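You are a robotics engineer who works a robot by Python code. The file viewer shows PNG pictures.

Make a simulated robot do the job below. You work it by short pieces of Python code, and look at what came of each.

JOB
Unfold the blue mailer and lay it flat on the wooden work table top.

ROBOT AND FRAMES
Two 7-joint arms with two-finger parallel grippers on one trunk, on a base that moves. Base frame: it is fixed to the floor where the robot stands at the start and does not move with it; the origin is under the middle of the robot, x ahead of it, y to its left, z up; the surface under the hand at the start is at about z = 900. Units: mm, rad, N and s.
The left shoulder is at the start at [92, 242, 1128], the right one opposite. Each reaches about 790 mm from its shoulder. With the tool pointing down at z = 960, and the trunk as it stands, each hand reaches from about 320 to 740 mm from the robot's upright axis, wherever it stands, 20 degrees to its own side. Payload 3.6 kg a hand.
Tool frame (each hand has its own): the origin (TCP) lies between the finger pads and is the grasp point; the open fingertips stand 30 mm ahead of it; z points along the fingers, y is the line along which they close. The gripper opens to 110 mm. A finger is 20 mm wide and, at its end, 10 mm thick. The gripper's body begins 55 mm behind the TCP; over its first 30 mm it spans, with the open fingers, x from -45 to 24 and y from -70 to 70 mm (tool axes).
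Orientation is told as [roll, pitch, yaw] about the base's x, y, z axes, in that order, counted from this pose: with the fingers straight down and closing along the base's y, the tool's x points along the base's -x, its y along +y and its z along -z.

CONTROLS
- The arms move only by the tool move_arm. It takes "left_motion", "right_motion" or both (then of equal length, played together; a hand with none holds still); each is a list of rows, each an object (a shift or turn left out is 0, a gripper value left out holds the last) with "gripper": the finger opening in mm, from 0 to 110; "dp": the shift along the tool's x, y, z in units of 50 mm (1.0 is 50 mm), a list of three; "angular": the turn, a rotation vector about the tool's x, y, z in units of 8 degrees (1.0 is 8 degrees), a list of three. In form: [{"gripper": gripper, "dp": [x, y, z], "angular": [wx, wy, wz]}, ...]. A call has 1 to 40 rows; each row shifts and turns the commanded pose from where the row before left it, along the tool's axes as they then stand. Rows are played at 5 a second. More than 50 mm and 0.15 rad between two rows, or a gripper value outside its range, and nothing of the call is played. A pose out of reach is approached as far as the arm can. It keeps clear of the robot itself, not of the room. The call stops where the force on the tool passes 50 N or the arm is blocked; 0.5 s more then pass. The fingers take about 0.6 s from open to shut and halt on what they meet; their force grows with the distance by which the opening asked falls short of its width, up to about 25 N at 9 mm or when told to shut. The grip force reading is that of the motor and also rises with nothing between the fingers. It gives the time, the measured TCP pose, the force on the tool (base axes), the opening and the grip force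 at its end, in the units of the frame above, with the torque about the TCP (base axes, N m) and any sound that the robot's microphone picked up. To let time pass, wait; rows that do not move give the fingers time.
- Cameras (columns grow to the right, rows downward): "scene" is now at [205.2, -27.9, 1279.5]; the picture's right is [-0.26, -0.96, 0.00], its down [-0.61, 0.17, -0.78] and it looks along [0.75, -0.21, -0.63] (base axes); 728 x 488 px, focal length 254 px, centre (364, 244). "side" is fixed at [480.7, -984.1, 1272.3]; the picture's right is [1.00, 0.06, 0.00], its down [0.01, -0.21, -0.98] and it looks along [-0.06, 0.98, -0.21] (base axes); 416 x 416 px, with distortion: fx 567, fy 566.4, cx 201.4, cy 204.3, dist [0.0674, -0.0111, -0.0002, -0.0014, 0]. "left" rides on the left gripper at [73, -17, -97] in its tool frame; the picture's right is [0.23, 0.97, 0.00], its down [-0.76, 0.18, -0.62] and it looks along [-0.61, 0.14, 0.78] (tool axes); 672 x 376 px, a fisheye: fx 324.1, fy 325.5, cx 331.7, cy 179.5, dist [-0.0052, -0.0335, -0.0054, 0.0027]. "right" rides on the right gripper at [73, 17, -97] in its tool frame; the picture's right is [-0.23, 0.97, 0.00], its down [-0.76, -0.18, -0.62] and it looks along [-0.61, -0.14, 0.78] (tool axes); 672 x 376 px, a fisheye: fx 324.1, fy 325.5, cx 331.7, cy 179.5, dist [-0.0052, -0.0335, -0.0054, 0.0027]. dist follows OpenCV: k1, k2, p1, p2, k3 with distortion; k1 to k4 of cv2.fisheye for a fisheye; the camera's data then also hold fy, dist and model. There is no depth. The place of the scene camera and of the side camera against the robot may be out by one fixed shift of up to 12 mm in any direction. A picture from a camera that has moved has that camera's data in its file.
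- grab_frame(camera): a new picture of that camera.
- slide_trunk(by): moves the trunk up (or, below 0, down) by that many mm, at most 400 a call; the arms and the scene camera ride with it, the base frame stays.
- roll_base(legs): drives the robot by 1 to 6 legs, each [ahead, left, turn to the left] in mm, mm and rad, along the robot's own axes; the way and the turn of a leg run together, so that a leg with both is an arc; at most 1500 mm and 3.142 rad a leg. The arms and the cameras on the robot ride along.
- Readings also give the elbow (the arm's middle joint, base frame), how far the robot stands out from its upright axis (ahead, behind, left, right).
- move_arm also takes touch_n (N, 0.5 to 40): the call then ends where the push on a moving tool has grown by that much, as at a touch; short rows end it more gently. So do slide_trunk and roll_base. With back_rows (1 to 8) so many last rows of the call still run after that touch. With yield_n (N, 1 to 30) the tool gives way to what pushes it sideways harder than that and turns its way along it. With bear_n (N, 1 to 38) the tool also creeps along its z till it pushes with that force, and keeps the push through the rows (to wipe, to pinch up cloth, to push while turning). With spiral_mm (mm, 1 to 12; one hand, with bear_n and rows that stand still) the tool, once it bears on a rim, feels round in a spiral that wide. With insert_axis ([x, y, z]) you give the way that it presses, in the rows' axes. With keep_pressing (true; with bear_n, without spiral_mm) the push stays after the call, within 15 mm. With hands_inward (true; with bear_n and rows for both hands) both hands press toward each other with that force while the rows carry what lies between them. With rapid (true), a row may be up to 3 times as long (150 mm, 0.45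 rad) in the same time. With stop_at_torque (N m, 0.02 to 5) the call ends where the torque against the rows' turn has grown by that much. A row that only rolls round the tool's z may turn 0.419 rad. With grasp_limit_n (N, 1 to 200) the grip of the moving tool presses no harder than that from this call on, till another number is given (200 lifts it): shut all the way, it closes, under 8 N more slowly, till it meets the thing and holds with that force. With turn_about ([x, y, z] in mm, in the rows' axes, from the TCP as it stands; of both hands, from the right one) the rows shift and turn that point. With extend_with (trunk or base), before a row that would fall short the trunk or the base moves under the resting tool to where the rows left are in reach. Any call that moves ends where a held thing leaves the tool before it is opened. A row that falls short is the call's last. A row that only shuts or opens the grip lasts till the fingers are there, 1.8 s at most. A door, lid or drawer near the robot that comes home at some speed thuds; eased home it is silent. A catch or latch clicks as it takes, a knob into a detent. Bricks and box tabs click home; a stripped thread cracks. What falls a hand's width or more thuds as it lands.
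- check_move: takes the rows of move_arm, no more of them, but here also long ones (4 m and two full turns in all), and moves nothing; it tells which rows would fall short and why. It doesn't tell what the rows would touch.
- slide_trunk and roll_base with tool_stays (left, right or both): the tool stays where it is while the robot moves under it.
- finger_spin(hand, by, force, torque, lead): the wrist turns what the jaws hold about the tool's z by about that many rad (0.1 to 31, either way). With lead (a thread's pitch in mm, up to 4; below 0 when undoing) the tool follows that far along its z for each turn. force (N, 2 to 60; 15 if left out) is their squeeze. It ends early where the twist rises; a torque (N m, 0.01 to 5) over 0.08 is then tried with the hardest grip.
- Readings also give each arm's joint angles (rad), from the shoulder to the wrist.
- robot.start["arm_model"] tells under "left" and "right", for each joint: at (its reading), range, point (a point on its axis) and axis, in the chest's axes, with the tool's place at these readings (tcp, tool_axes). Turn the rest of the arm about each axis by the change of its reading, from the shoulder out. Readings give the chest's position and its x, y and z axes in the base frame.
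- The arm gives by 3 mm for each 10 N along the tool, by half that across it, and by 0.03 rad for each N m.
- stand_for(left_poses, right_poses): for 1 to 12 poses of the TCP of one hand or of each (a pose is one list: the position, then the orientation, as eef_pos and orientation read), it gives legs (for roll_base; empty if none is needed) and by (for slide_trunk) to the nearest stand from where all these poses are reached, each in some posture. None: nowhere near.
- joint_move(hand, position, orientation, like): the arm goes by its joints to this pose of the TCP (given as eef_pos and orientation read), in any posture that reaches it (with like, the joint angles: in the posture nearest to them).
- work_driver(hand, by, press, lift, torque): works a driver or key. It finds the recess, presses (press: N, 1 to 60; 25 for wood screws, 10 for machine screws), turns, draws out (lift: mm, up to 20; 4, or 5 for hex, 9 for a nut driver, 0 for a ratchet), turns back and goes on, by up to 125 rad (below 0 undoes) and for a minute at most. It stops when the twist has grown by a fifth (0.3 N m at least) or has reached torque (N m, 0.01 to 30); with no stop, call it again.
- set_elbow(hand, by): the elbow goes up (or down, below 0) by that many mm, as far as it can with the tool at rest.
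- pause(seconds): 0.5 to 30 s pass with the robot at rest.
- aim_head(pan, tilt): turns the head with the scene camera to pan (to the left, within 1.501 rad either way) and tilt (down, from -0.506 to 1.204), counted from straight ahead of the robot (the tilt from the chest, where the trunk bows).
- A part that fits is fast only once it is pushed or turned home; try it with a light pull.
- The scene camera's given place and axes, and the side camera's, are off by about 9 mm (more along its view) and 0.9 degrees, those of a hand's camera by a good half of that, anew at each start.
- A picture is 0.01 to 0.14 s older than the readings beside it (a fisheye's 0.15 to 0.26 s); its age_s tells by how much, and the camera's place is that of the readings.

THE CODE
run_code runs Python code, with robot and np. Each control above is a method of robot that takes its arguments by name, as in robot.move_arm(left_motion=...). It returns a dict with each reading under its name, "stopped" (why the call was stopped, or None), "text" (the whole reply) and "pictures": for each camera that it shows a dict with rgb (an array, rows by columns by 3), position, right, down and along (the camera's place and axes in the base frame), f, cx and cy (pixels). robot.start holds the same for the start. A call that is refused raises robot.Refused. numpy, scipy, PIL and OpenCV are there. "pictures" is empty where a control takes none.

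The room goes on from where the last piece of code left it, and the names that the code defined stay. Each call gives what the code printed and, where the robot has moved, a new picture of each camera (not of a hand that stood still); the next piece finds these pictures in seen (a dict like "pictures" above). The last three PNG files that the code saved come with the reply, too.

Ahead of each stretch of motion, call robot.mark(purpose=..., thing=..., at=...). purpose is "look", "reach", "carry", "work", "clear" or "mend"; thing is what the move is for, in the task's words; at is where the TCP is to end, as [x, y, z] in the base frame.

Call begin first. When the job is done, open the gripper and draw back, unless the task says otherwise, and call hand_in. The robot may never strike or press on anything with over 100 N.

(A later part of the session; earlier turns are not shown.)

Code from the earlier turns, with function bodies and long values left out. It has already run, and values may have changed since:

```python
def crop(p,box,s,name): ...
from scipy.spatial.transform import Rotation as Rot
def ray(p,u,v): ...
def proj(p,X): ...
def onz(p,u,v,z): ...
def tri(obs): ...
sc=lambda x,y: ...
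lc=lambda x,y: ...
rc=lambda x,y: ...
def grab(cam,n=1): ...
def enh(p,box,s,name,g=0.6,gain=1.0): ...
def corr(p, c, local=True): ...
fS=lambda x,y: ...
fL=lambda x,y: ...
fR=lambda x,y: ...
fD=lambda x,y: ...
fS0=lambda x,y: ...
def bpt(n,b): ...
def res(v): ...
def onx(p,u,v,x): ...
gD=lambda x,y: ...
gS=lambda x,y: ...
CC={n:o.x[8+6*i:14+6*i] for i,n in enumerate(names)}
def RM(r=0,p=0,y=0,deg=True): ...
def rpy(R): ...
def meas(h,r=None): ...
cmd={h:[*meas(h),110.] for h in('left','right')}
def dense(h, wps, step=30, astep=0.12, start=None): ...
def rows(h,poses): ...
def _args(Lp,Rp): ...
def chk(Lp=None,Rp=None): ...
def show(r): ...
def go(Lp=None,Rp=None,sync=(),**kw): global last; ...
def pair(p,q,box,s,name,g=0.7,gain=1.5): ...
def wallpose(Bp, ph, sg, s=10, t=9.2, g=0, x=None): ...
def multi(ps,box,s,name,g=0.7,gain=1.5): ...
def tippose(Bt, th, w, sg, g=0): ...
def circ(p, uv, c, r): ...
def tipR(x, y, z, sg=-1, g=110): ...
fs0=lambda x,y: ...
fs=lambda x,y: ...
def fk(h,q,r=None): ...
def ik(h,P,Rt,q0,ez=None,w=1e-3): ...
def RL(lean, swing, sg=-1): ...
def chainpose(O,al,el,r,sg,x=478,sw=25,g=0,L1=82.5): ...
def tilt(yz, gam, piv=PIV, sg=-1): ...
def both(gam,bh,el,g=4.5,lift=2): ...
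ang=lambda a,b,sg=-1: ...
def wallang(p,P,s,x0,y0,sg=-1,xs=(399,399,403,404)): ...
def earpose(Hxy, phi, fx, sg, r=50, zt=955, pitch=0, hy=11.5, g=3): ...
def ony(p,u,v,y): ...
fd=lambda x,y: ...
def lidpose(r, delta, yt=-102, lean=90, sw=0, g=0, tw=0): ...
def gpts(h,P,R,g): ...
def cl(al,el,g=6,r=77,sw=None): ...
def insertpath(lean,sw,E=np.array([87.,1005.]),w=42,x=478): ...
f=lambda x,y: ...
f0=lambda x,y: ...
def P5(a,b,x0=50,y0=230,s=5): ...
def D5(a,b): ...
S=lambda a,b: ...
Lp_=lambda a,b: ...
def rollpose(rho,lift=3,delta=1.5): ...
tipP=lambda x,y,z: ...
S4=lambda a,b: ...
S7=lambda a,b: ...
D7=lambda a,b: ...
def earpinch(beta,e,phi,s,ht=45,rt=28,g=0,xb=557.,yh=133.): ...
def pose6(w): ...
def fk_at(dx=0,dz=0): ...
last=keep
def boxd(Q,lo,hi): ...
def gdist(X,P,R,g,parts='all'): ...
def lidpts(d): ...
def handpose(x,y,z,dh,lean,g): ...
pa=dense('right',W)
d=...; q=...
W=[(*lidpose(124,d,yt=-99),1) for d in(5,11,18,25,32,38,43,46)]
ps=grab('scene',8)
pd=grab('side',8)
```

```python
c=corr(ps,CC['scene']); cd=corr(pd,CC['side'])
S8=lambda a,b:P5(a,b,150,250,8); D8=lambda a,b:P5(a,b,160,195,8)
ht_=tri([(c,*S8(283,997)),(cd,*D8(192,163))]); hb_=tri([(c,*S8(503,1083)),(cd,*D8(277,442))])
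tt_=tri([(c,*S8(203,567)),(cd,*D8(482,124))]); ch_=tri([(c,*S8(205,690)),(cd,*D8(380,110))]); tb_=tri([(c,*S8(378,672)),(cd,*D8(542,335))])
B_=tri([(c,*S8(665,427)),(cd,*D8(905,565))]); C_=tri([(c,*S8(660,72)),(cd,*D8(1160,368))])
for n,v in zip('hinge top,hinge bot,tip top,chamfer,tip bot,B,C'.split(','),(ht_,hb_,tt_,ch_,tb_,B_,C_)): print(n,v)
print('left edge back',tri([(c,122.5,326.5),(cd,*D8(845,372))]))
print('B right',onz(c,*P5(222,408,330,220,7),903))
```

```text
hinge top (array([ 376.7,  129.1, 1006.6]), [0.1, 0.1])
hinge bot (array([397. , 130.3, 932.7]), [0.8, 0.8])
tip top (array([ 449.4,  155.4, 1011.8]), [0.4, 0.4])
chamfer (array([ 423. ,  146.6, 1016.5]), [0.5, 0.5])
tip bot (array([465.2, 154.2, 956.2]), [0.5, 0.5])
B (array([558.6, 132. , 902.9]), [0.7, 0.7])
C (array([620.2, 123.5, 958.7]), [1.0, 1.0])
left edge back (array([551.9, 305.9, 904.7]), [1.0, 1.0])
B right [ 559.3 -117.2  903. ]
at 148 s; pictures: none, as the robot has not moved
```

```python
EP=lambda b,e,p,s,g=0,ht=45,rt=30:earpinch(b,e,p,s,ht=ht,rt=rt,g=g,xb=558.5,yh=130.5)
key=[(10.6,74.6,18),(15,73,40),(22,68,62),(31,62,82),(40,56,100),(47,52,114),(51,38,101),(55,24,90)]
for s in(45,55,62):
    q=np.array(last['left_joint angles']); print('s',s)
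    for k in key:
        w=EP(*k,s); q,e1,e2,el=ik('left',w[0],w[1],q); G=gpts('left',w[0],w[1],3); m=G[:,0]>268
        print(' ',k,w[0].round(),q.round(2).tolist(),round(e1,1),round(e2,1),'el',el.round(),'wr',fk('left',q)[2][5].round(),'minz',G[m,2].min().round())
```

```text
s 45
  (10.6, 74.6, 18) [ 429.  146. 1008.] [1.83, 0.71, -1.51, 1.75, 2.86, -2.07, 2.08] 0.2 0.5 el [ 347.  423. 1145.] wr [ 515.  188. 1172.] minz 976.0
  (15, 73, 40) [ 420.  163. 1018.] [1.79, 0.93, -1.43, 1.93, 2.72, -1.77, 2.19] 0.0 0.0 el [ 301.  474. 1136.] wr [ 479.  250. 1177.] minz 985.0
  (22, 68, 62) [ 406.  176. 1033.] [1.75, 1.17, -1.36, 2.18, 2.48, -1.41, 2.31] 0.0 0.0 el [ 238.  519. 1132.] wr [ 414.  294. 1181.] minz 1000.0
  (31, 62, 82) [ 395.  181. 1047.] [1.73, 1.39, -1.34, 2.41, 2.18, -1.04, 2.48] 0.0 0.0 el [ 177.  544. 1131.] wr [ 348.  314. 1174.] minz 1015.0
  (40, 56, 100) [ 390.  181. 1056.] [2.24, 1.5, -1.92, 2.51, 1.95, -0.71, 2.59] 5.3 5.8 el [ 140.  551. 1142.] wr [ 317.  323. 1158.] minz 1026.0
  (47, 52, 114) [ 391.  177. 1059.] [2.19, 1.54, -1.94, 2.51, 1.89, -0.52, 2.57] 13.3 14.3 el [ 130.  553. 1134.] wr [ 316.  331. 1139.] minz 1029.0
  (51, 38, 101) [ 398.  181. 1060.] [2.13, 1.56, -1.94, 2.51, 1.86, -0.4, 2.13] 9.8 10.6 el [ 123.  554. 1129.] wr [ 314.  337. 1125.] minz 1019.0
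  (55, 24, 90) [ 405.  182. 1061.] [2.09, 1.57, -1.94, 2.51, 1.77, -0.31, 1.83] 8.3 8.9 el [ 122.  554. 1127.] wr [ 314.  337. 1116.] minz 1015.0
s 55
  (10.6, 74.6, 18) [ 433.  147. 1005.] [1.72, 0.72, -1.41, 1.73, 2.86, -2.08, 2.09] 3.9 8.4 el [ 344.  427. 1121.] wr [ 522.  202. 1159.] minz 974.0
  (15, 73, 40) [ 424.  166. 1015.] [1.66, 0.91, -1.33, 1.81, 2.86, -1.87, 2.15] 0.0 0.0 el [ 306.  470. 1110.] wr [ 506.  266. 1154.] minz 984.0
  (22, 68, 62) [ 409.  179. 1029.] [1.58, 1.18, -1.24, 2.09, 2.63, -1.43, 2.15] 0.0 0.0 el [ 236.  520. 1109.] wr [ 436.  316. 1158.] minz 998.0
  (31, 62, 82) [ 397.  185. 1043.] [1.52, 1.42, -1.22, 2.33, 2.39, -0.95, 2.15] 0.0 0.0 el [ 166.  546. 1120.] wr [ 365.  339. 1150.] minz 1014.0
  (40, 56, 100) [ 392.  184. 1052.] [2.02, 1.58, -1.83, 2.51, 2.05, -0.5, 2.25] 1.1 1.2 el [ 119.  554. 1128.] wr [ 313.  340. 1127.] minz 1023.0
  (47, 52, 114) [ 392.  180. 1055.] [1.94, 1.6, -1.87, 2.51, 2.2, -0.24, 1.92] 8.8 9.5 el [ 111.  555. 1123.] wr [ 309.  345. 1099.] minz 1016.0
  (51, 38, 101) [ 401.  184. 1057.] [1.95, 1.6, -1.88, 2.51, 2.13, -0.22, 1.66] 3.1 3.3 el [ 112.  555. 1123.] wr [ 309.  344. 1100.] minz 1010.0
  (55, 24, 90) [ 409.  185. 1060.] [1.99, 1.59, -1.9, 2.51, 1.95, -0.22, 1.55] 0.4 0.4 el [ 116.  554. 1124.] wr [ 311.  342. 1104.] minz 1010.0
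s 62
  (10.6, 74.6, 18) [ 435.  148. 1003.] [1.64, 0.73, -1.33, 1.72, 2.86, -2.09, 2.1] 6.5 13.9 el [ 341.  429. 1103.] wr [ 527.  212. 1148.] minz 973.0
  (15, 73, 40) [ 426.  167. 1013.] [1.36, 0.85, -0.97, 1.79, 2.86, -2.05, 2.31] 2.0 4.0 el [ 304.  460. 1053.] wr [ 511.  277. 1139.] minz 983.0
  (22, 68, 62) [ 411.  180. 1027.] [1.16, 1.07, -0.78, 2.02, 2.68, -1.63, 2.23] 0.0 0.0 el [ 240.  507. 1050.] wr [ 450.  329. 1139.] minz 997.0
  (31, 62, 82) [ 399.  186. 1041.] [0.97, 1.36, -0.69, 2.27, 2.5, -1.03, 2.04] 0.0 0.0 el [ 165.  544. 1085.] wr [ 378.  353. 1130.] minz 1013.0
  (40, 56, 100) [ 393.  186. 1049.] [0.9, 1.6, -0.81, 2.47, 2.44, -0.4, 1.74] 0.0 0.0 el [ 115.  555. 1132.] wr [ 319.  351. 1107.] minz 1014.0
  (47, 52, 114) [ 394.  182. 1052.] [2.19, 1.62, -2.21, 2.51, 2.86, -0.15, 1.12] 4.8 5.2 el [ 106.  555. 1115.] wr [ 303.  347. 1076.] minz 1007.0
  (51, 38, 101) [ 403.  186. 1055.] [2.21, 1.6, -2.19, 2.48, 2.73, -0.22, 1.01] 0.0 0.0 el [ 111.  555. 1119.] wr [ 313.  351. 1085.] minz 1003.0
  (55, 24, 90) [ 412.  187. 1058.] [2.22, 1.56, -2.17, 2.42, 2.73, -0.31, 0.8] 0.0 0.0 el [ 122.  554. 1125.] wr [ 330.  355. 1095.] minz 1005.0
at 148 s; pictures: none, as the robot has not moved
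```

```python
def interp_keys(keys,ns):
    out=[]
    for a,b,n in zip(keys[:-1],keys[1:],ns):
        for i in range(1,n+1): out.append(np.array(a,float)+(np.array(b,float)-np.array(a,float))*i/n)
    return out
def tryit(keys,ns,s0,verbose=True):
    w0=EP(*keys[0],g=24); pre=(w0[0]-55*w0[1][:,2],w0[1],24)
    app=dense('left',[(np.array([474,240,1055.]),None,None),pre,w0],step=45,astep=0.145)
    ks=interp_keys(keys,ns); pa=[EP(*k,g=5) for k in ks]
    q=np.array(last['left_joint angles'])
    for w in app: q,e1,e2,el=ik('left',w[0],w[1],q)
    print('start',q.round(2).tolist(),round(e1,1),round(e2,1))
    for k,w in zip(ks,pa):
        q,e1,e2,el=ik('left',w[0],w[1],q)
        if verbose: print(' ',k.round().tolist(),w[0].round(),q.round(2).tolist(),round(e1,1),round(e2,1),'el',el.round(),'wr',fk('left',q)[2][5].round())
    print(len(app),len(pa))
    print(robot.check_move(**_args(app+pa,None))['text'])
tryit([(10.6,74.6,18,32),(10.6,74.6,55,45),(14,76,88,58),(38,76,114,58),(52,44,100,58),(58,27,90,58)],[5,5,4,5,3],32)
tryit([(10.6,74.6,18,42),(20,78,55,42),(35,82,88,42),(50,80,114,42),(62,52,100,42),(68,37,90,42)],[5,5,4,5,3],42)
```

```text
start [1.91, 0.74, -1.54, 1.92, 2.65, -1.94, 2.13] 0.0 0.0
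  [11.0, 75.0, 25.0, 35.0] [ 422.  151. 1010.] [1.89, 0.8, -1.53, 1.93, 2.65, -1.88, 2.16] 0.0 0.0 el [ 328.  445. 1157.] wr [ 474.  197. 1186.]
  [11.0, 75.0, 33.0, 37.0] [ 420.  157. 1008.] [1.86, 0.86, -1.51, 1.95, 2.64, -1.8, 2.19] 0.0 0.0 el [ 316.  460. 1150.] wr [ 473.  219. 1180.]
  [11.0, 75.0, 40.0, 40.0] [ 417.  162. 1007.] [1.83, 0.93, -1.5, 1.98, 2.63, -1.72, 2.21] 0.0 0.0 el [ 301.  475. 1142.] wr [ 468.  241. 1172.]
  [11.0, 75.0, 48.0, 42.0] [ 414.  168. 1005.] [1.79, 1.0, -1.48, 2.01, 2.61, -1.62, 2.22] 0.0 0.0 el [ 283.  490. 1135.] wr [ 460.  262. 1163.]
  [11.0, 75.0, 55.0, 45.0] [ 410.  172. 1003.] [1.75, 1.08, -1.46, 2.06, 2.58, -1.51, 2.22] 0.0 0.0 el [ 264.  504. 1128.] wr [ 449.  283. 1153.]
  [11.0, 75.0, 62.0, 48.0] [ 407.  176. 1003.] [1.71, 1.15, -1.45, 2.09, 2.57, -1.4, 2.22] 0.0 0.0 el [ 245.  515. 1123.] wr [ 438.  300. 1144.]
  [12.0, 75.0, 68.0, 50.0] [ 403.  180. 1002.] [1.68, 1.22, -1.44, 2.14, 2.55, -1.29, 2.21] 0.0 0.0 el [ 225.  525. 1119.] wr [ 424.  315. 1134.]
  [13.0, 75.0, 75.0, 53.0] [ 398.  183. 1002.] [1.64, 1.29, -1.44, 2.19, 2.53, -1.16, 2.19] 0.0 0.0 el [ 204.  534. 1117.] wr [ 408.  329. 1123.]
  [13.0, 76.0, 81.0, 55.0] [ 393.  185. 1001.] [1.6, 1.37, -1.44, 2.24, 2.51, -1.02, 2.16] 0.0 0.0 el [ 183.  542. 1116.] wr [ 389.  339. 1111.]
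  [14.0, 76.0, 88.0, 58.0] [ 388.  186. 1000.] [1.56, 1.44, -1.46, 2.3, 2.49, -0.86, 2.12] 0.0 0.0 el [ 161.  547. 1117.] wr [ 370.  347. 1099.]
  [20.0, 76.0, 94.0, 58.0] [ 387.  186. 1015.] [1.58, 1.49, -1.45, 2.37, 2.4, -0.76, 2.24] 0.0 0.0 el [ 146.  551. 1121.] wr [ 351.  346. 1109.]
  [26.0, 76.0, 101.0, 58.0] [ 388.  185. 1029.] [1.6, 1.53, -1.44, 2.44, 2.26, -0.66, 2.4] 0.0 0.0 el [ 134.  553. 1125.] wr [ 334.  343. 1119.]
  [32.0, 76.0, 108.0, 58.0] [ 390.  183. 1042.] [1.62, 1.55, -1.42, 2.5, 2.07, -0.59, 2.63] 0.0 0.0 el [ 127.  553. 1127.] wr [ 319.  337. 1128.]
  [38.0, 76.0, 114.0, 58.0] [ 394.  181. 1055.] [2.14, 1.55, -1.9, 2.51, 1.97, -0.55, 2.81] 2.3 2.4 el [ 128.  553. 1132.] wr [ 316.  333. 1137.]
  [41.0, 70.0, 111.0, 58.0] [ 396.  182. 1057.] [2.15, 1.56, -1.94, 2.51, 1.98, -0.49, 2.62] 2.0 2.1 el [ 123.  554. 1130.] wr [ 314.  337. 1132.]
  [44.0, 63.0, 108.0, 58.0] [ 398.  183. 1060.] [2.13, 1.57, -1.94, 2.51, 2.0, -0.44, 2.44] 1.4 1.5 el [ 119.  554. 1128.] wr [ 313.  339. 1127.]
  [46.0, 57.0, 106.0, 58.0] [ 401.  184. 1062.] [2.11, 1.58, -1.94, 2.51, 2.0, -0.39, 2.28] 0.7 0.7 el [ 117.  554. 1126.] wr [ 312.  341. 1122.]
  [49.0, 50.0, 103.0, 58.0] [ 404.  185. 1063.] [2.1, 1.58, -1.95, 2.51, 2.01, -0.34, 2.11] 0.0 0.0 el [ 117.  554. 1126.] wr [ 313.  342. 1118.]
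  [52.0, 44.0, 100.0, 58.0] [ 408.  185. 1065.] [2.1, 1.58, -1.96, 2.49, 2.1, -0.3, 1.88] 0.0 0.0 el [ 118.  554. 1126.] wr [ 316.  344. 1114.]
  [54.0, 38.0, 97.0, 58.0] [ 412.  186. 1065.] [2.1, 1.57, -1.96, 2.48, 2.19, -0.3, 1.66] 0.0 0.0 el [ 121.  554. 1126.] wr [ 321.  346. 1113.]
  [56.0, 33.0, 93.0, 58.0] [ 415.  186. 1066.] [2.09, 1.56, -1.96, 2.46, 2.26, -0.3, 1.48] 0.0 0.0 el [ 124.  554. 1127.] wr [ 325.  347. 1112.]
  [58.0, 27.0, 90.0, 58.0] [ 418.  186. 1067.] [2.09, 1.55, -1.96, 2.45, 2.29, -0.29, 1.33] 0.0 0.0 el [ 126.  553. 1128.] wr [ 329.  347. 1112.]
8 22
left hand would fall short: row 22 (row 22: joint 4 at its end (1 is at the shoulder); short by 9.0 mm and 0.087 rad; another posture of the arm reaches the last pose; with extend_with the robot looks for a place from which the rows are in reach)
start [1.86, 0.71, -1.54, 1.79, 2.82, -2.03, 2.08] 0.0 0.0
  [12.0, 75.0, 25.0, 42.0] [ 427.  152. 1013.] [1.85, 0.78, -1.52, 1.82, 2.8, -1.96, 2.12] 0.0 0.0 el [ 333.  440. 1149.] wr [ 502.  207. 1179.]
  [14.0, 76.0, 33.0, 42.0] [ 426.  158. 1017.] [1.84, 0.84, -1.5, 1.85, 2.78, -1.88, 2.16] 0.0 0.0 el [ 321.  455. 1147.] wr [ 495.  227. 1180.]
  [16.0, 77.0, 40.0, 42.0] [ 425.  163. 1021.] [1.84, 0.9, -1.48, 1.89, 2.75, -1.79, 2.21] 0.0 0.0 el [ 307.  469. 1145.] wr [ 486.  245. 1181.]
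  [18.0, 77.0, 48.0, 42.0] [ 423.  167. 1025.] [1.83, 0.97, -1.47, 1.94, 2.71, -1.7, 2.26] 0.0 0.0 el [ 292.  482. 1143.] wr [ 475.  261. 1181.]
  [20.0, 78.0, 55.0, 42.0] [ 420.  172. 1029.] [1.83, 1.03, -1.46, 1.99, 2.67, -1.61, 2.32] 0.0 0.0 el [ 277.  494. 1141.] wr [ 462.  276. 1182.]
  [23.0, 79.0, 62.0, 42.0] [ 420.  175. 1035.] [1.83, 1.08, -1.45, 2.03, 2.64, -1.54, 2.39] 0.0 0.0 el [ 264.  503. 1142.] wr [ 452.  286. 1186.]
  [26.0, 80.0, 68.0, 42.0] [ 419.  177. 1042.] [1.84, 1.12, -1.45, 2.07, 2.61, -1.47, 2.46] 0.0 0.0 el [ 252.  511. 1143.] wr [ 440.  295. 1189.]
  [29.0, 80.0, 75.0, 42.0] [ 419.  179. 1049.] [1.86, 1.16, -1.44, 2.11, 2.56, -1.4, 2.55] 0.0 0.0 el [ 241.  517. 1144.] wr [ 428.  302. 1193.]
  [32.0, 81.0, 81.0, 42.0] [ 418.  180. 1055.] [1.87, 1.2, -1.44, 2.15, 2.51, -1.34, 2.65] 0.0 0.0 el [ 230.  522. 1146.] wr [ 415.  306. 1197.]
  [35.0, 82.0, 88.0, 42.0] [ 418.  181. 1061.] [1.89, 1.23, -1.44, 2.19, 2.45, -1.28, 2.76] 0.0 0.0 el [ 221.  527. 1148.] wr [ 403.  308. 1202.]
  [39.0, 82.0, 94.0, 42.0] [ 418.  180. 1069.] [1.92, 1.26, -1.44, 2.25, 2.37, -1.22, 2.88] 0.0 0.0 el [ 212.  530. 1150.] wr [ 388.  307. 1207.]
  [42.0, 81.0, 101.0, 42.0] [ 419.  180. 1076.] [2.05, 1.28, -1.56, 2.3, 2.28, -1.13, 3.0] 0.0 0.0 el [ 203.  533. 1161.] wr [ 373.  304. 1211.]
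  [46.0, 80.0, 108.0, 42.0] [ 421.  178. 1082.] [2.69, 1.23, -2.25, 2.34, 2.24, -0.86, 3.0] 0.0 0.0 el [ 182.  529. 1217.] wr [ 359.  300. 1215.]
  [50.0, 80.0, 114.0, 42.0] [ 423.  176. 1088.] [2.97, 1.12, -2.56, 2.37, 2.23, -0.66, 3.0] 0.7 1.6 el [ 169.  516. 1259.] wr [ 352.  295. 1218.]
  [52.0, 74.0, 111.0, 42.0] [ 424.  177. 1090.] [2.97, 1.16, -2.55, 2.4, 2.1, -0.63, 3.0] 0.3 0.7 el [ 165.  522. 1249.] wr [ 344.  297. 1213.]
  [55.0, 69.0, 108.0, 42.0] [ 426.  178. 1091.] [2.97, 1.19, -2.56, 2.43, 1.98, -0.6, 2.98] 0.0 0.0 el [ 162.  526. 1240.] wr [ 338.  299. 1208.]
  [57.0, 63.0, 106.0, 42.0] [ 428.  179. 1092.] [2.96, 1.22, -2.56, 2.45, 1.88, -0.57, 2.93] 0.0 0.0 el [ 160.  530. 1231.] wr [ 334.  301. 1202.]
  [60.0, 58.0, 103.0, 42.0] [ 431.  179. 1092.] [2.94, 1.25, -2.56, 2.46, 1.79, -0.54, 2.88] 0.0 0.0 el [ 158.  533. 1223.] wr [ 332.  303. 1196.]
  [62.0, 52.0, 100.0, 42.0] [ 434.  180. 1092.] [2.92, 1.27, -2.55, 2.47, 1.68, -0.51, 2.84] 0.0 0.0 el [ 157.  536. 1216.] wr [ 330.  305. 1190.]
  [64.0, 47.0, 97.0, 42.0] [ 437.  180. 1092.] [2.9, 1.29, -2.55, 2.47, 1.62, -0.49, 2.76] 0.0 0.0 el [ 157.  537. 1211.] wr [ 330.  307. 1185.]
  [66.0, 42.0, 93.0, 42.0] [ 441.  180. 1092.] [2.89, 1.29, -2.55, 2.47, 1.55, -0.46, 2.7] 0.0 0.0 el [ 158.  538. 1208.] wr [ 331.  307. 1181.]
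  [68.0, 37.0, 90.0, 42.0] [ 444.  181. 1092.] [2.86, 1.3, -2.54, 2.47, 1.47, -0.44, 2.65] 0.0 0.0 el [ 159.  538. 1206.] wr [ 331.  308. 1177.]
9 22
left hand would fall short: row 7 (row 7: joint 5 at its end (1 is at the shoulder); short by 19.0 mm and 0.14 rad; another posture of the arm reaches the last pose; with extend_with the robot looks for a place from which the rows are in reach)
at 148 s; pictures: scene, side
```

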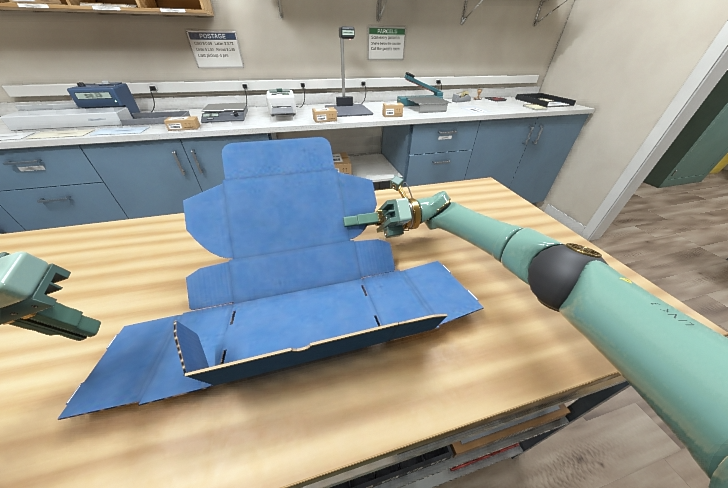

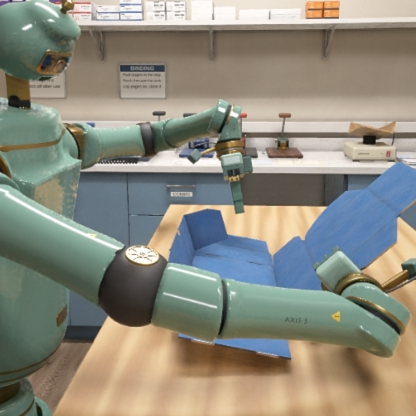

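```python
S7b=lambda a,b:P5(a,b,330,220,7)
def onplane(p,u,v,O,n):
    o,d=ray(p,u,v); return o+d*((np.array(O)-o)@n)/(d@n)
dd=np.radians(47.8); nb=np.array([-np.cos(dd),0,np.sin(dd)]); ub=np.array([np.sin(dd),0,np.cos(dd)]); OB=np.array([559,0,902.5])
for n_,(a,b) in dict(tipbot=(455,355),tiptop=(422,162),chamfer=(335,135),hingetop=(175,150),hingebot=(218,403),flaproot=(140,138),flap2=(215,97),flap3=(258,38),fingertip=(100,42)).items():
    X=onplane(c,*S7b(a,b),OB,nb); print(n_,'h',round((X-OB)@ub,1),'y',round(X[1],1))
def backpinch(de,s,ht,rt,g=0,B=(559,901.5),yh=-119.):
    a,s_=np.radians([de,s]); u=np.array([np.sin(a),0,np.cos(a)]); d=np.array([0,-1.,0])
    z=-(np.cos(s_)*u+np.sin(s_)*d); x=np.sin(s_)*u-np.cos(s_)*d; y=np.cross(z,x)
    T=np.array([B[0],yh,B[1]])+ht*u+rt*d
    return (T-30*z,np.stack([x,y,z],1),g)
WR=[(*lidpose(124,d,yt=-99),1) for d in(42,37,33)]
WR+=[(*lidpose(124,32,yt=-101,g=14),1),(*backpinch(32,88,120,-4,28),1),(*backpinch(32,83,96,-1,30),1),(*backpinch(32,77,72,-1,30),1),(*backpinch(32,72,56,-2,24),1),(*backpinch(32,72,55,-3,14),1)]
pa=dense('right',WR); q=np.array(last['right_joint angles'])
for i,(P,R,g) in enumerate(pa):
    d=[42,37,33][i] if i<3 else 32
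    L,E=lidpts(d); q,e1,e2,el=ik('right',P,R,q); G=gpts('right',P,R,g)
    cam=P+R@[80,17,-107]
    print(P.round(),g,'lid',{k:round(v) for k,v in gdist(L,P,R,g).items()},'ear',{k:round(v) for k,v in gdist(E,P,R,g).items()},'cam',round(np.linalg.norm(L-cam,axis=1).min()),'minz',G[:,2].min().round(1),'q',q.round(2).tolist(),round(e1,1),el.round(),fk('right',q)[2][5].round())
print(robot.check_move(**_args(None,pa))['text'])
```

```text
tipbot h 2.7 y -191.5
tiptop h 63.1 y -193.9
chamfer h 76.0 y -168.1
hingetop h 79.4 y -118.0
hingebot h 2.2 y -116.3
flaproot h 84.8 y -108.1
flap2 h 93.6 y -133.3
flap3 h 109.8 y -150.2
fingertip h 115.9 y -101.5
[ 643. -129.  994.] 0.0 lid {'f+': 0, 'f-': 0, 'body': 9} ear {'f+': 32, 'f-': 32, 'body': 7} cam 60 minz 935.7 q [1.42, 0.52, -1.29, 0.82, -0.7, 1.54, -1.42] 0.0 [ 362. -371. 1039.] [ 643. -319.  994.]
[ 635. -129. 1001.] 0.0 lid {'f+': 0, 'f-': 0, 'body': 9} ear {'f+': 32, 'f-': 32, 'body': 7} cam 60 minz 945.3 q [1.41, 0.56, -1.26, 0.92, -0.7, 1.48, -1.46] 0.0 [ 355. -384. 1038.] [ 635. -319. 1001.]
[ 628. -129. 1005.] 0.0 lid {'f+': 0, 'f-': 0, 'body': 9} ear {'f+': 32, 'f-': 32, 'body': 7} cam 60 minz 950.3 q [1.4, 0.6, -1.25, 0.99, -0.7, 1.44, -1.49] 0.0 [ 350. -393. 1037.] [ 628. -319. 1005.]
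[ 626. -131. 1007.] 14.0 lid {'f+': 7, 'f-': 7, 'body': 11} ear {'f+': 33, 'f-': 33, 'body': 8} cam 62 minz 951.5 q [1.4, 0.61, -1.24, 1.01, -0.7, 1.43, -1.5] 0.0 [ 348. -396. 1037.] [ 626. -321. 1007.]
[ 623. -145. 1004.] 28.0 lid {'f+': 13, 'f-': 15, 'body': 23} ear {'f+': 31, 'f-': 32, 'body': 16} cam 73 minz 950.9 q [1.41, 0.62, -1.26, 0.99, -0.73, 1.5, -1.52] 0.0 [ 347. -401. 1042.] [ 627. -335. 1010.]
[ 612. -148.  986.] 30.0 lid {'f+': 14, 'f-': 16, 'body': 31} ear {'f+': 15, 'f-': 17, 'body': 16} cam 68 minz 937.7 q [1.42, 0.64, -1.31, 1.0, -0.79, 1.54, -1.54] 0.0 [ 345. -404. 1044.] [ 624. -336. 1006.]
[ 601. -147.  968.] 30.0 lid {'f+': 14, 'f-': 16, 'body': 35} ear {'f+': 14, 'f-': 16, 'body': 10} cam 58 minz 926.2 q [1.45, 0.64, -1.36, 1.01, -0.86, 1.57, -1.55] 0.0 [ 347. -404. 1048.] [ 623. -332. 1005.]
[ 594. -146.  957.] 24.0 lid {'f+': 21, 'f-': 22, 'body': 35} ear {'f+': 11, 'f-': 13, 'body': 6} cam 47 minz 920.1 q [1.47, 0.63, -1.41, 1.01, -0.91, 1.6, -1.55] 0.0 [ 349. -402. 1053.] [ 625. -326. 1007.]
[ 593. -145.  956.] 14.0 lid {'f+': 19, 'f-': 20, 'body': 35} ear {'f+': 6, 'f-': 8, 'body': 4} cam 46 minz 919.3 q [1.47, 0.63, -1.41, 1.01, -0.91, 1.6, -1.55] 0.0 [ 349. -402. 1053.] [ 624. -325. 1006.]
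every row is in reach
at 148 s; pictures: scene, side
```

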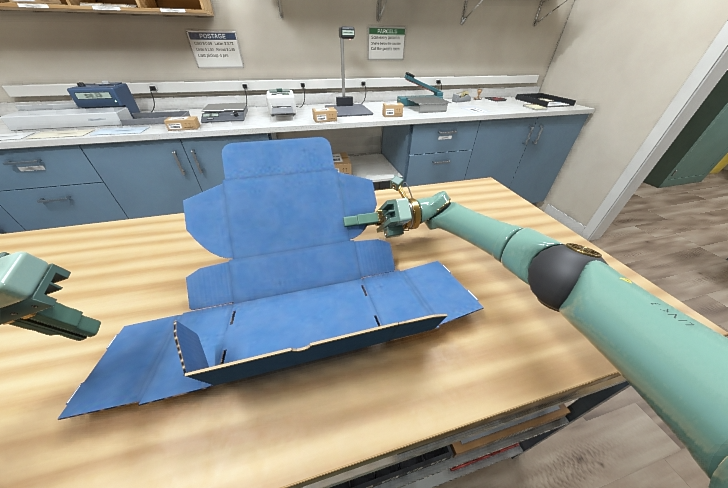

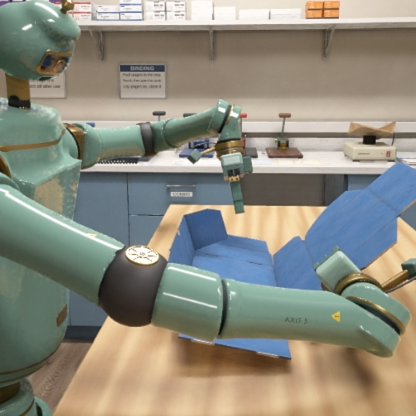

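```python
robot.mark(purpose='reach',thing='back wall of the blue mailer (by its right ear)',at=[593.,-144.,956.])
r=go(None,pa[:5])
ps=grab('scene',6); pd=grab('side',6); pr=grab('right',2)
enh(ps,(150,130,500,420),3.4,'s.png',g=0.7)
enh(pd,(130,110,416,380),4,'d.png',g=0.7)
```

```text
t 149.6 stopped: None
left [484.5, 291.3, 1005.7] [-14.2  -9.6   2.9] F [0.0, -1.0, -1.0] T [-0.01, 0.01, -0.02] w 3.5 gf 0.1 q [1.646, 1.175, -1.225, 1.993, 2.225, -1.815, 1.415]
right [622.5, -145.3, 1003.9] [ -87.3   57.6 -176.8] F [0.0, 0.1, 0.1] T [0.02, -0.01, -0.02] w 28.5 gf 0.2 q [1.421, 0.632, -1.288, 0.997, -0.696, 1.48, -1.527]
  | right joints allow a turn about the tool's z of: [5.061, -1.571]
at 150 s; pictures: scene, right, side, s.png, d.png
```

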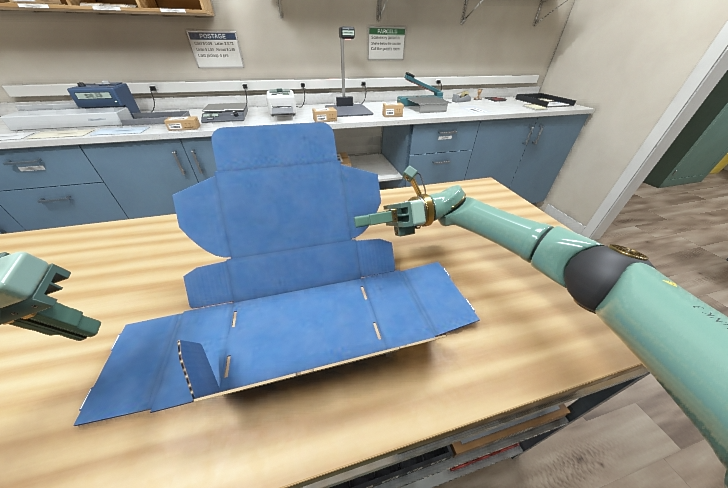

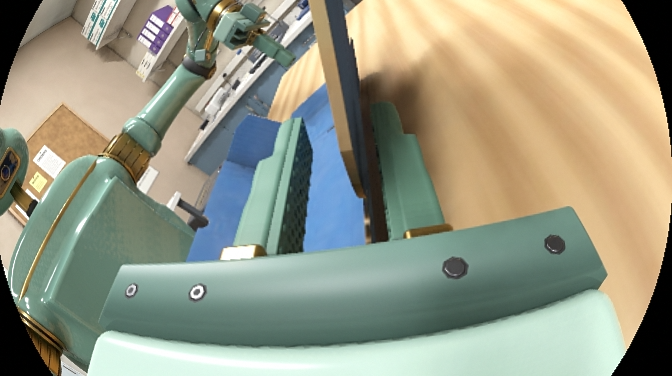

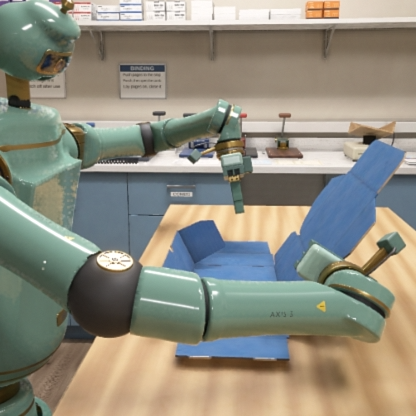

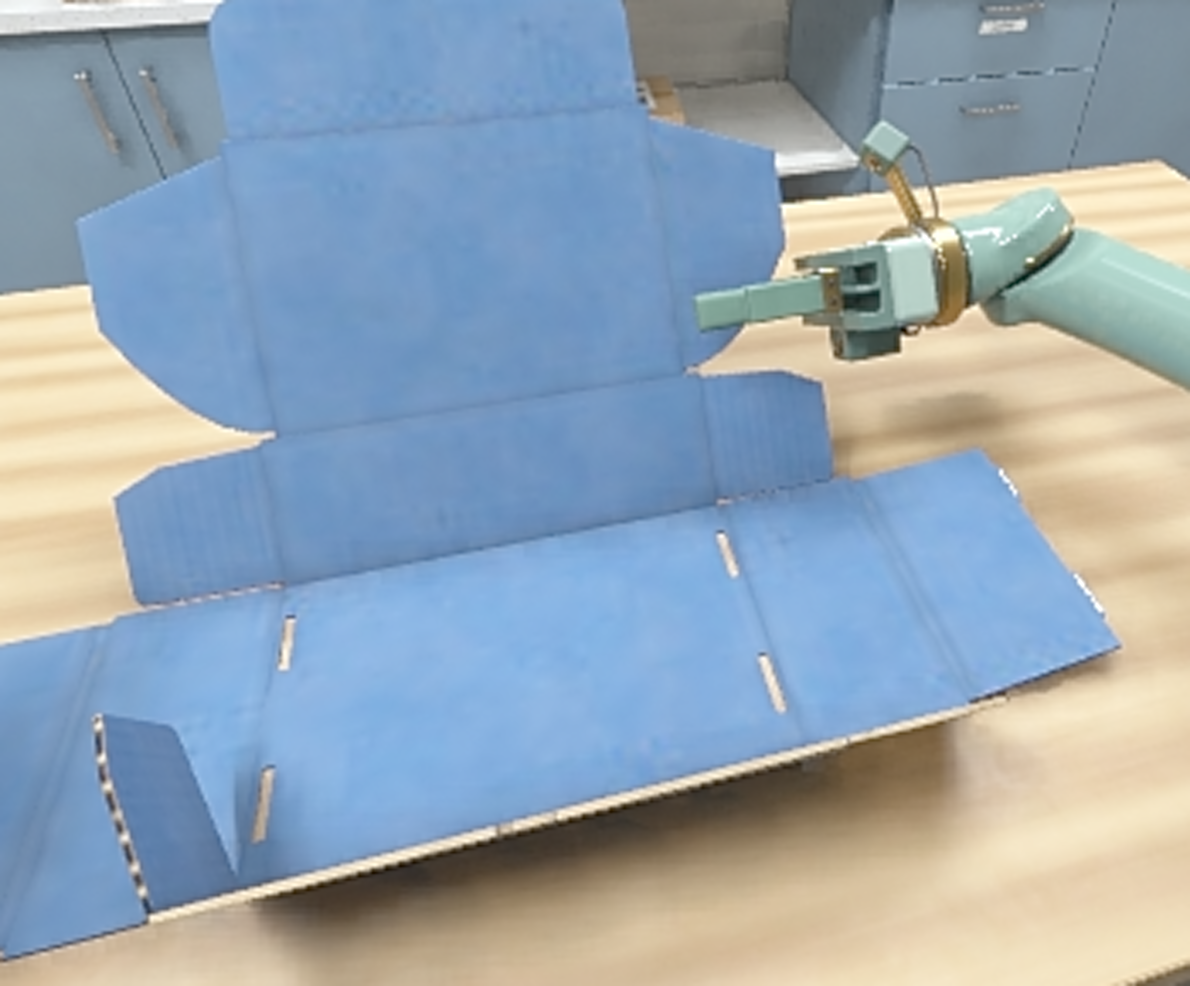

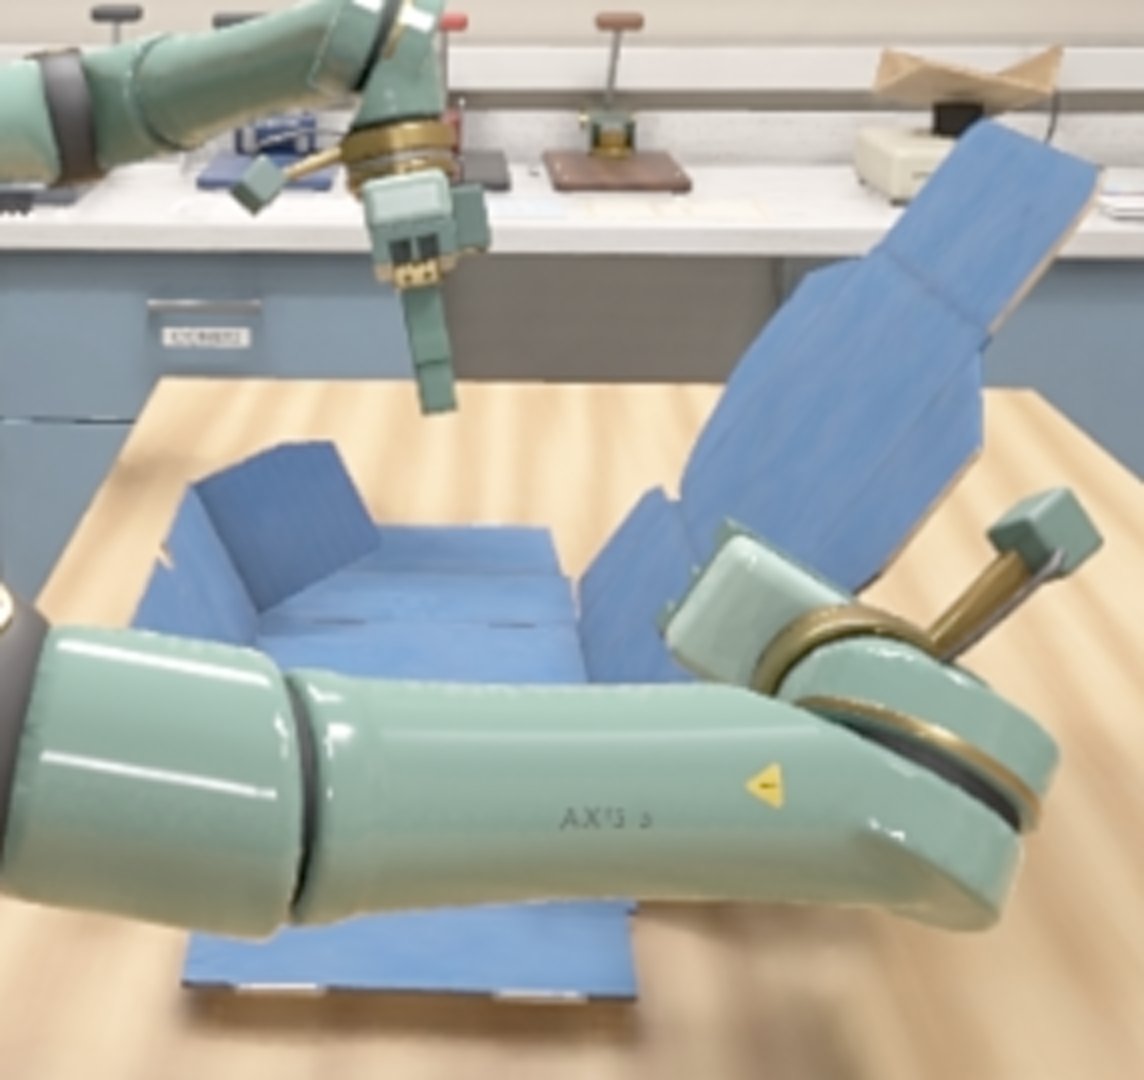

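```python
pr=grab('right',6); enh(pr,(260,40,460,260),5,'r.png',g=0.55,gain=1.2)
c=corr(ps,CC['scene']); cd=corr(pd,CC['side'])
S3=lambda a,b:P5(a,b,150,130,3.4); D4=lambda a,b:P5(a,b,130,110,4)
B_=tri([(c,*S3(283,585)),(cd,*D4(578,622))]); C_=tri([(c,*S3(275,436)),(cd,*D4(680,500))]); D_=tri([(c,*S3(222,143)),(cd,*D4(880,250))]); Dr=tri([(c,*S3(650,105)),(cd,*D4(990,330))])
print('B',B_,'C',C_,'D',D_,'Dr',Dr,'B right',onz(c,*S3(720,502),903))
print('back wall',np.degrees(np.arctan2(*(C_[0]-B_[0])[[0,2]])),'lid',np.degrees(np.arctan2(*(D_[0]-C_[0])[[0,2]])))
print('hinge top',tri([(c,*S3(150,920)),(cd,*D4(190,485))]),'bot',tri([(c,*S3(238,876)),(cd,*D4(260,612))]))
print('tip top',tri([(c,*S3(100,717)),(cd,*D4(330,442))]),'tip bot',tri([(c,*S3(175,728)),(cd,*D4(382,540))]))
```

```text
B (array([561.4, 132.4, 903.2]), [0.8, 0.8]) C (array([609.3, 122. , 970.7]), [0.3, 0.3]) D (array([ 700.7,  120. , 1099. ]), [1.8, 1.8]) Dr (array([ 696.9, -111. , 1101.9]), [0.6, 0.6]) B right [ 561.1 -117.6  903. ]
back wall 35.338580571732514 lid 35.481359403318606
hinge top (array([362.8, 130.6, 972.9]), [0.1, 0.1]) bot (array([400.6, 129.6, 907.7]), [2.7, 2.7])
tip top (array([433.6, 155.8, 990.5]), [0.6, 0.6]) tip bot (array([460.2, 154.6, 938.1]), [0.1, 0.1])
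at 150 s; pictures: r.png
```

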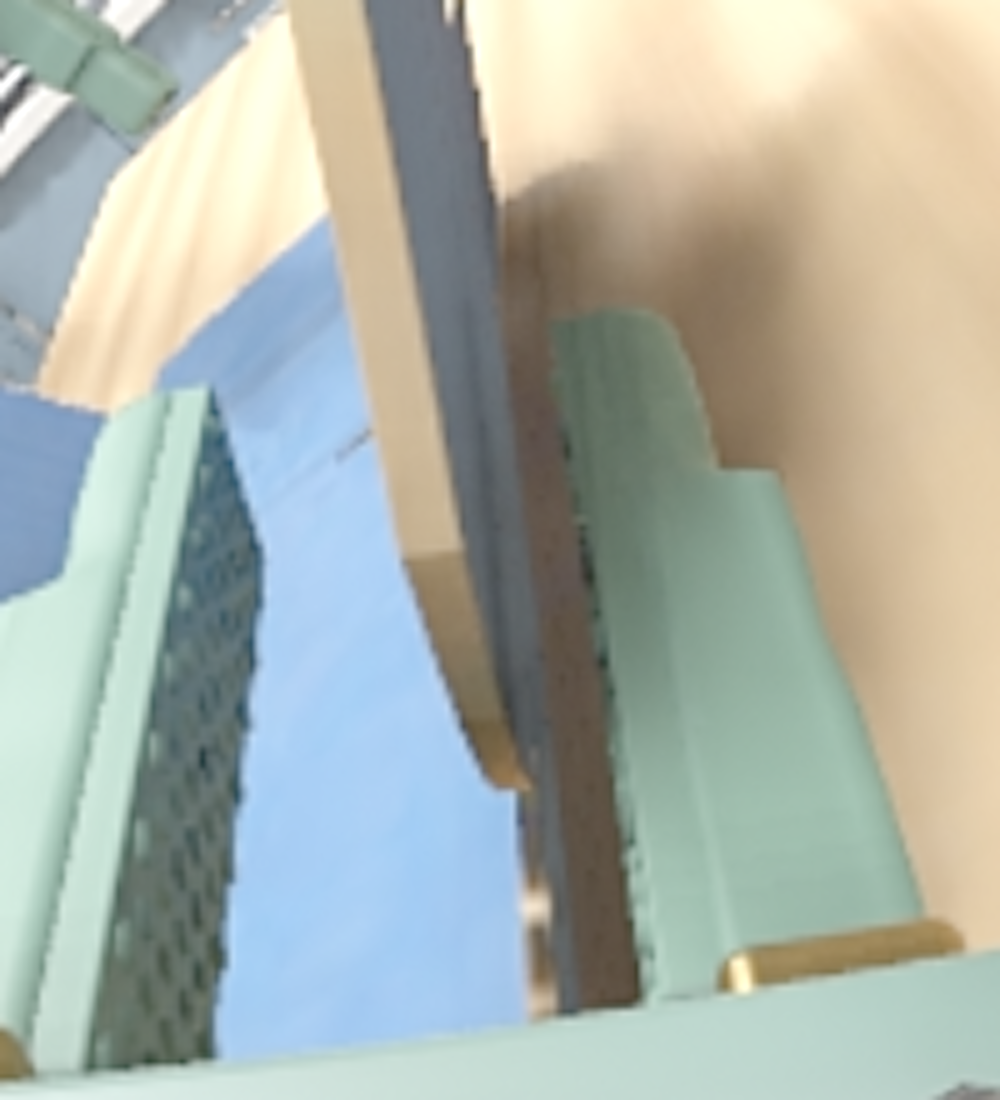

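```python
BB=(561.,901.5)
BP=lambda de,s,ht,rt,g=0,B=BB:backpinch(de,s,ht,rt,g,B=B,yh=-117.5)
EP=lambda b,e,p,s,g=0,ht=45,rt=30:earpinch(b,e,p,s,ht=ht,rt=rt,g=g,xb=561.5,yh=130.5)
WR=[(*BP(35,82,100,1,28),1),(*BP(35.3,76,76,1,28),1),(*BP(35.3,71,60,0,24),1),(*BP(35.3,70,56,-2,16),1)]
pR=dense('right',WR); q=np.array(last['right_joint angles'])
for P,R,g in pR:
    L,E=lidpts(35.3); L=L+[1,0,0]; E=E+[1,2.5,0]; q,e1,e2,el=ik('right',P,R,q); G=gpts('right',P,R,g); cam=P+R@[80,17,-107]
    print(P.round(),g,'lid',{k:round(v) for k,v in gdist(L,P,R,g).items()},'ear',{k:round(v) for k,v in gdist(E,P,R,g).items()},'cam',round(np.linalg.norm(L-cam,axis=1).min()),'minz',G[:,2].min().round(1),'q',q.round(2).tolist(),round(e1,1),el.round())
def fronts(b,e,phi,xb=561.5,yh=130.5):
    b,e_,p=np.radians([b,e,phi]); H=np.array([xb-162*np.cos(b),yh,901.5+162*np.sin(b)])
    u=np.array([-np.cos(e_),0,np.sin(e_)]); n=np.array([np.sin(e_),0,np.cos(e_)]); d=np.cos(p)*n+np.sin(p)*np.array([0,1,0])
    ear=[H+h*u+r*d for h in range(2,82,3) for r in range(0,76,3) if h<=np.interp(r,[0,50,75],[80,80,66])]
    wall=[H+h*u+[0,-y,0] for h in range(0,83,3) for y in range(0,250,4)]
    return np.array(ear),np.array(wall)
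w0=EP(0,61.5,19,35,g=22); pre=(w0[0]-58*w0[1][:,2],w0[1],26)
mid=(np.array([458,222,1036.]),None,20)
Rm=cmd['left'][1]@Rot.from_rotvec(0.55*Rot.from_matrix(cmd['left'][1].T@w0[1]).as_rotvec()).as_matrix()
pL=dense('left',[(mid[0],Rm,20,2),(*pre,2),(w0[0]-28*w0[1][:,2],None,24,1),(w0[0]-8*w0[1][:,2],None,22,1),(*w0,1)])
E,Wl=fronts(0,61.5,19); q=np.array(last['left_joint angles'])
for P,R,g in pL:
    q,e1,e2,el=ik('left',P,R,q)
    print(P.round(),g,'ear',{k:round(v) for k,v in gdist(E,P,R,g).items()},'wall',{k:round(v) for k,v in gdist(Wl,P,R,g).items()},q.round(2).tolist(),round(e1,1))
print(robot.check_move(**_args(pL,pR))['text'])
```

```text
[ 621. -148.  987.] 28.0 lid {'f+': 13, 'f-': 14, 'body': 28} ear {'f+': 16, 'f-': 17, 'body': 23} cam 67 minz 939.2 q [1.47, 0.59, -1.36, 0.9, -0.78, 1.61, -1.54] 0.0 [ 355. -392. 1052.]
[ 609. -148.  969.] 28.0 lid {'f+': 14, 'f-': 14, 'body': 32} ear {'f+': 14, 'f-': 14, 'body': 14} cam 57 minz 926.6 q [1.49, 0.59, -1.42, 0.9, -0.85, 1.65, -1.56] 0.0 [ 357. -391. 1056.]
[ 601. -146.  958.] 24.0 lid {'f+': 18, 'f-': 18, 'body': 31} ear {'f+': 12, 'f-': 12, 'body': 10} cam 46 minz 919.9 q [1.51, 0.58, -1.46, 0.9, -0.91, 1.69, -1.57] 0.0 [ 359. -388. 1060.]
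[ 599. -144.  956.] 16.0 lid {'f+': 18, 'f-': 18, 'body': 30} ear {'f+': 8, 'f-': 8, 'body': 7} cam 42 minz 917.9 q [1.51, 0.58, -1.47, 0.91, -0.92, 1.68, -1.56] 0.0 [ 360. -388. 1061.]
[ 471.  257. 1021.] 11.5 ear {'f+': 104, 'f-': 85, 'body': 107} wall {'f+': 159, 'f-': 146, 'body': 160} [1.76, 1.08, -1.29, 2.0, 2.34, -1.91, 1.65] 0.0
[ 458.  222. 1036.] 20.0 ear {'f+': 72, 'f-': 49, 'body': 111} wall {'f+': 131, 'f-': 118, 'body': 158} [1.86, 0.99, -1.36, 2.0, 2.45, -1.96, 1.86] 0.0
[ 434.  189. 1038.] 23.0 ear {'f+': 41, 'f-': 22, 'body': 106} wall {'f+': 93, 'f-': 85, 'body': 144} [1.91, 0.92, -1.41, 2.05, 2.51, -1.95, 2.03] 0.0
[ 411.  157. 1041.] 26.0 ear {'f+': 21, 'f-': 21, 'body': 101} wall {'f+': 59, 'f-': 59, 'body': 132} [1.96, 0.84, -1.45, 2.09, 2.56, -1.92, 2.19] 0.0
[ 408.  151. 1011.] 24.0 ear {'f+': 12, 'f-': 12, 'body': 71} wall {'f+': 40, 'f-': 40, 'body': 103} [1.88, 0.83, -1.46, 2.12, 2.46, -1.86, 2.18] 0.0
[406. 147. 992.] 22.0 ear {'f+': 11, 'f-': 11, 'body': 51} wall {'f+': 29, 'f-': 29, 'body': 83} [1.83, 0.83, -1.47, 2.14, 2.39, -1.83, 2.18] 0.0
[406. 146. 984.] 22.0 ear {'f+': 11, 'f-': 11, 'body': 43} wall {'f+': 24, 'f-': 24, 'body': 76} [1.81, 0.83, -1.47, 2.14, 2.36, -1.81, 2.18] 0.0
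every row is in reach
at 150 s; pictures: scene, side
```

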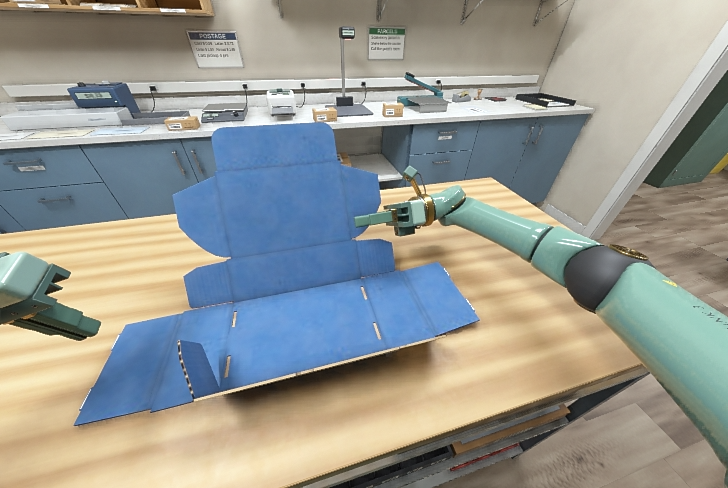

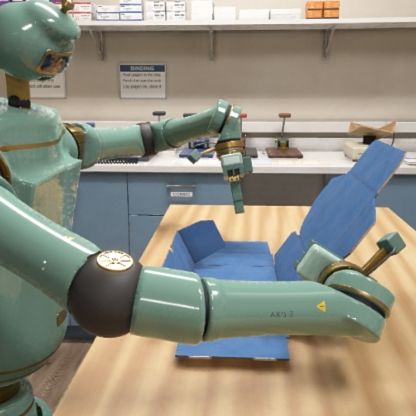

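```python
EP=lambda b,e,p,s,g=0,ht=45,rt=22:earpinch(b,e,p,s,ht=ht,rt=rt,g=g,xb=561.5,yh=130.5)
w0=EP(0,61.5,19,35,g=20); pre=(w0[0]-56*w0[1][:,2]+[2,3,0],w0[1],26)
pL=dense('left',[(np.array([455,218,1034.]),Rm,20,2),(*pre,2),(w0[0]-28*w0[1][:,2],None,24,1),(w0[0]-8*w0[1][:,2],None,22,1),(*w0,1)])
for P,R,g in pL: print(P.round(),{k:round(v) for k,v in gdist(E:=fronts(0,61.5,19)[0],P,R,g).items()},round(min(gdist(Wl,P,R,g).values())))
robot.mark(purpose='reach',thing='front-left and back-right ears of the blue mailer',at=[float(v) for v in w0[0]])
r=go(pL,pR)
ps=grab('scene',4); pl=grab('left',4); pr=grab('right',4)
enh(pl,(160,20,520,300),3,'l.png',g=0.6,gain=1.1); enh(pr,(160,20,520,300),3,'r.png',g=0.6,gain=1.1)
enh(ps,(300,190,480,320),6,'s.png',g=0.7)
```

```text
Traceback (most recent call last):
  File "code106", line 4
SyntaxError: assignment expression cannot be used in a comprehension iterable expression
at 150 s; pictures: none, as the robot has not moved
```

```python
EP=lambda b,e,p,s,g=0,ht=45,rt=22:earpinch(b,e,p,s,ht=ht,rt=rt,g=g,xb=561.5,yh=130.5)
w0=EP(0,61.5,19,35,g=20); pre=(w0[0]-56*w0[1][:,2]+[2,3,0],w0[1],26)
pL=dense('left',[(np.array([455,218,1034.]),Rm,20,2),(*pre,2),(w0[0]-28*w0[1][:,2],None,24,1),(w0[0]-8*w0[1][:,2],None,22,1),(*w0,1)])
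E,Wl=fronts(0,61.5,19); mn=99
for P,R,g in pL:
    a=gdist(E,P,R,g); b=min(gdist(Wl,P,R,g).values()); mn=min(mn,b,*a.values())
    print(P.round(),{k:round(v) for k,v in a.items()},round(b))
assert mn>7
robot.mark(purpose='reach',thing='front-left and back-right ears of the blue mailer',at=[float(v) for v in w0[0]])
r=go(pL,pR)
ps=grab('scene',4); pl=grab('left',4); pr=grab('right',4)
enh(pl,(160,20,520,300),3,'l.png',g=0.6,gain=1.1); enh(pr,(160,20,520,300),3,'r.png',g=0.6,gain=1.1)
enh(ps,(300,190,480,320),6,'s.png',g=0.7)
```

```text
[ 470.  255. 1020.] {'f+': 101, 'f-': 83, 'body': 105} 143
[ 455.  218. 1034.] {'f+': 67, 'f-': 44, 'body': 108} 113
[ 430.  187. 1035.] {'f+': 39, 'f-': 18, 'body': 102} 79
[ 406.  157. 1035.] {'f+': 19, 'f-': 16, 'body': 95} 52
[ 401.  148. 1008.] {'f+': 12, 'f-': 12, 'body': 66} 32
[400. 145. 988.] {'f+': 11, 'f-': 11, 'body': 46} 21
[399. 143. 980.] {'f+': 10, 'f-': 10, 'body': 38} 16
t 151.7 stopped: None
left [398.1, 142.7, 980.5] [-9.2  7.7 15.4] F [0.0, -0.3, 0.5] T [0.0, 0.01, 0.03] w 19.4 gf 0.2 q [1.792, 0.831, -1.463, 2.176, 2.34, -1.805, 2.197]
right [599.9, -144.0, 954.7] [ -64.7   49.8 -148.3] F [0.4, -0.1, 0.0] T [0.02, 0.01, 0.01] w 16.4 gf 0.0 q [1.506, 0.579, -1.461, 0.911, -0.925, 1.688, -1.557]
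  | left joints allow a turn about the tool's z of: [5.934, -1.571]
  | right joints allow a turn about the tool's z of: [4.887, -1.396]
at 152 s; pictures: scene, right, left, side, l.png, r.png, s.png
```

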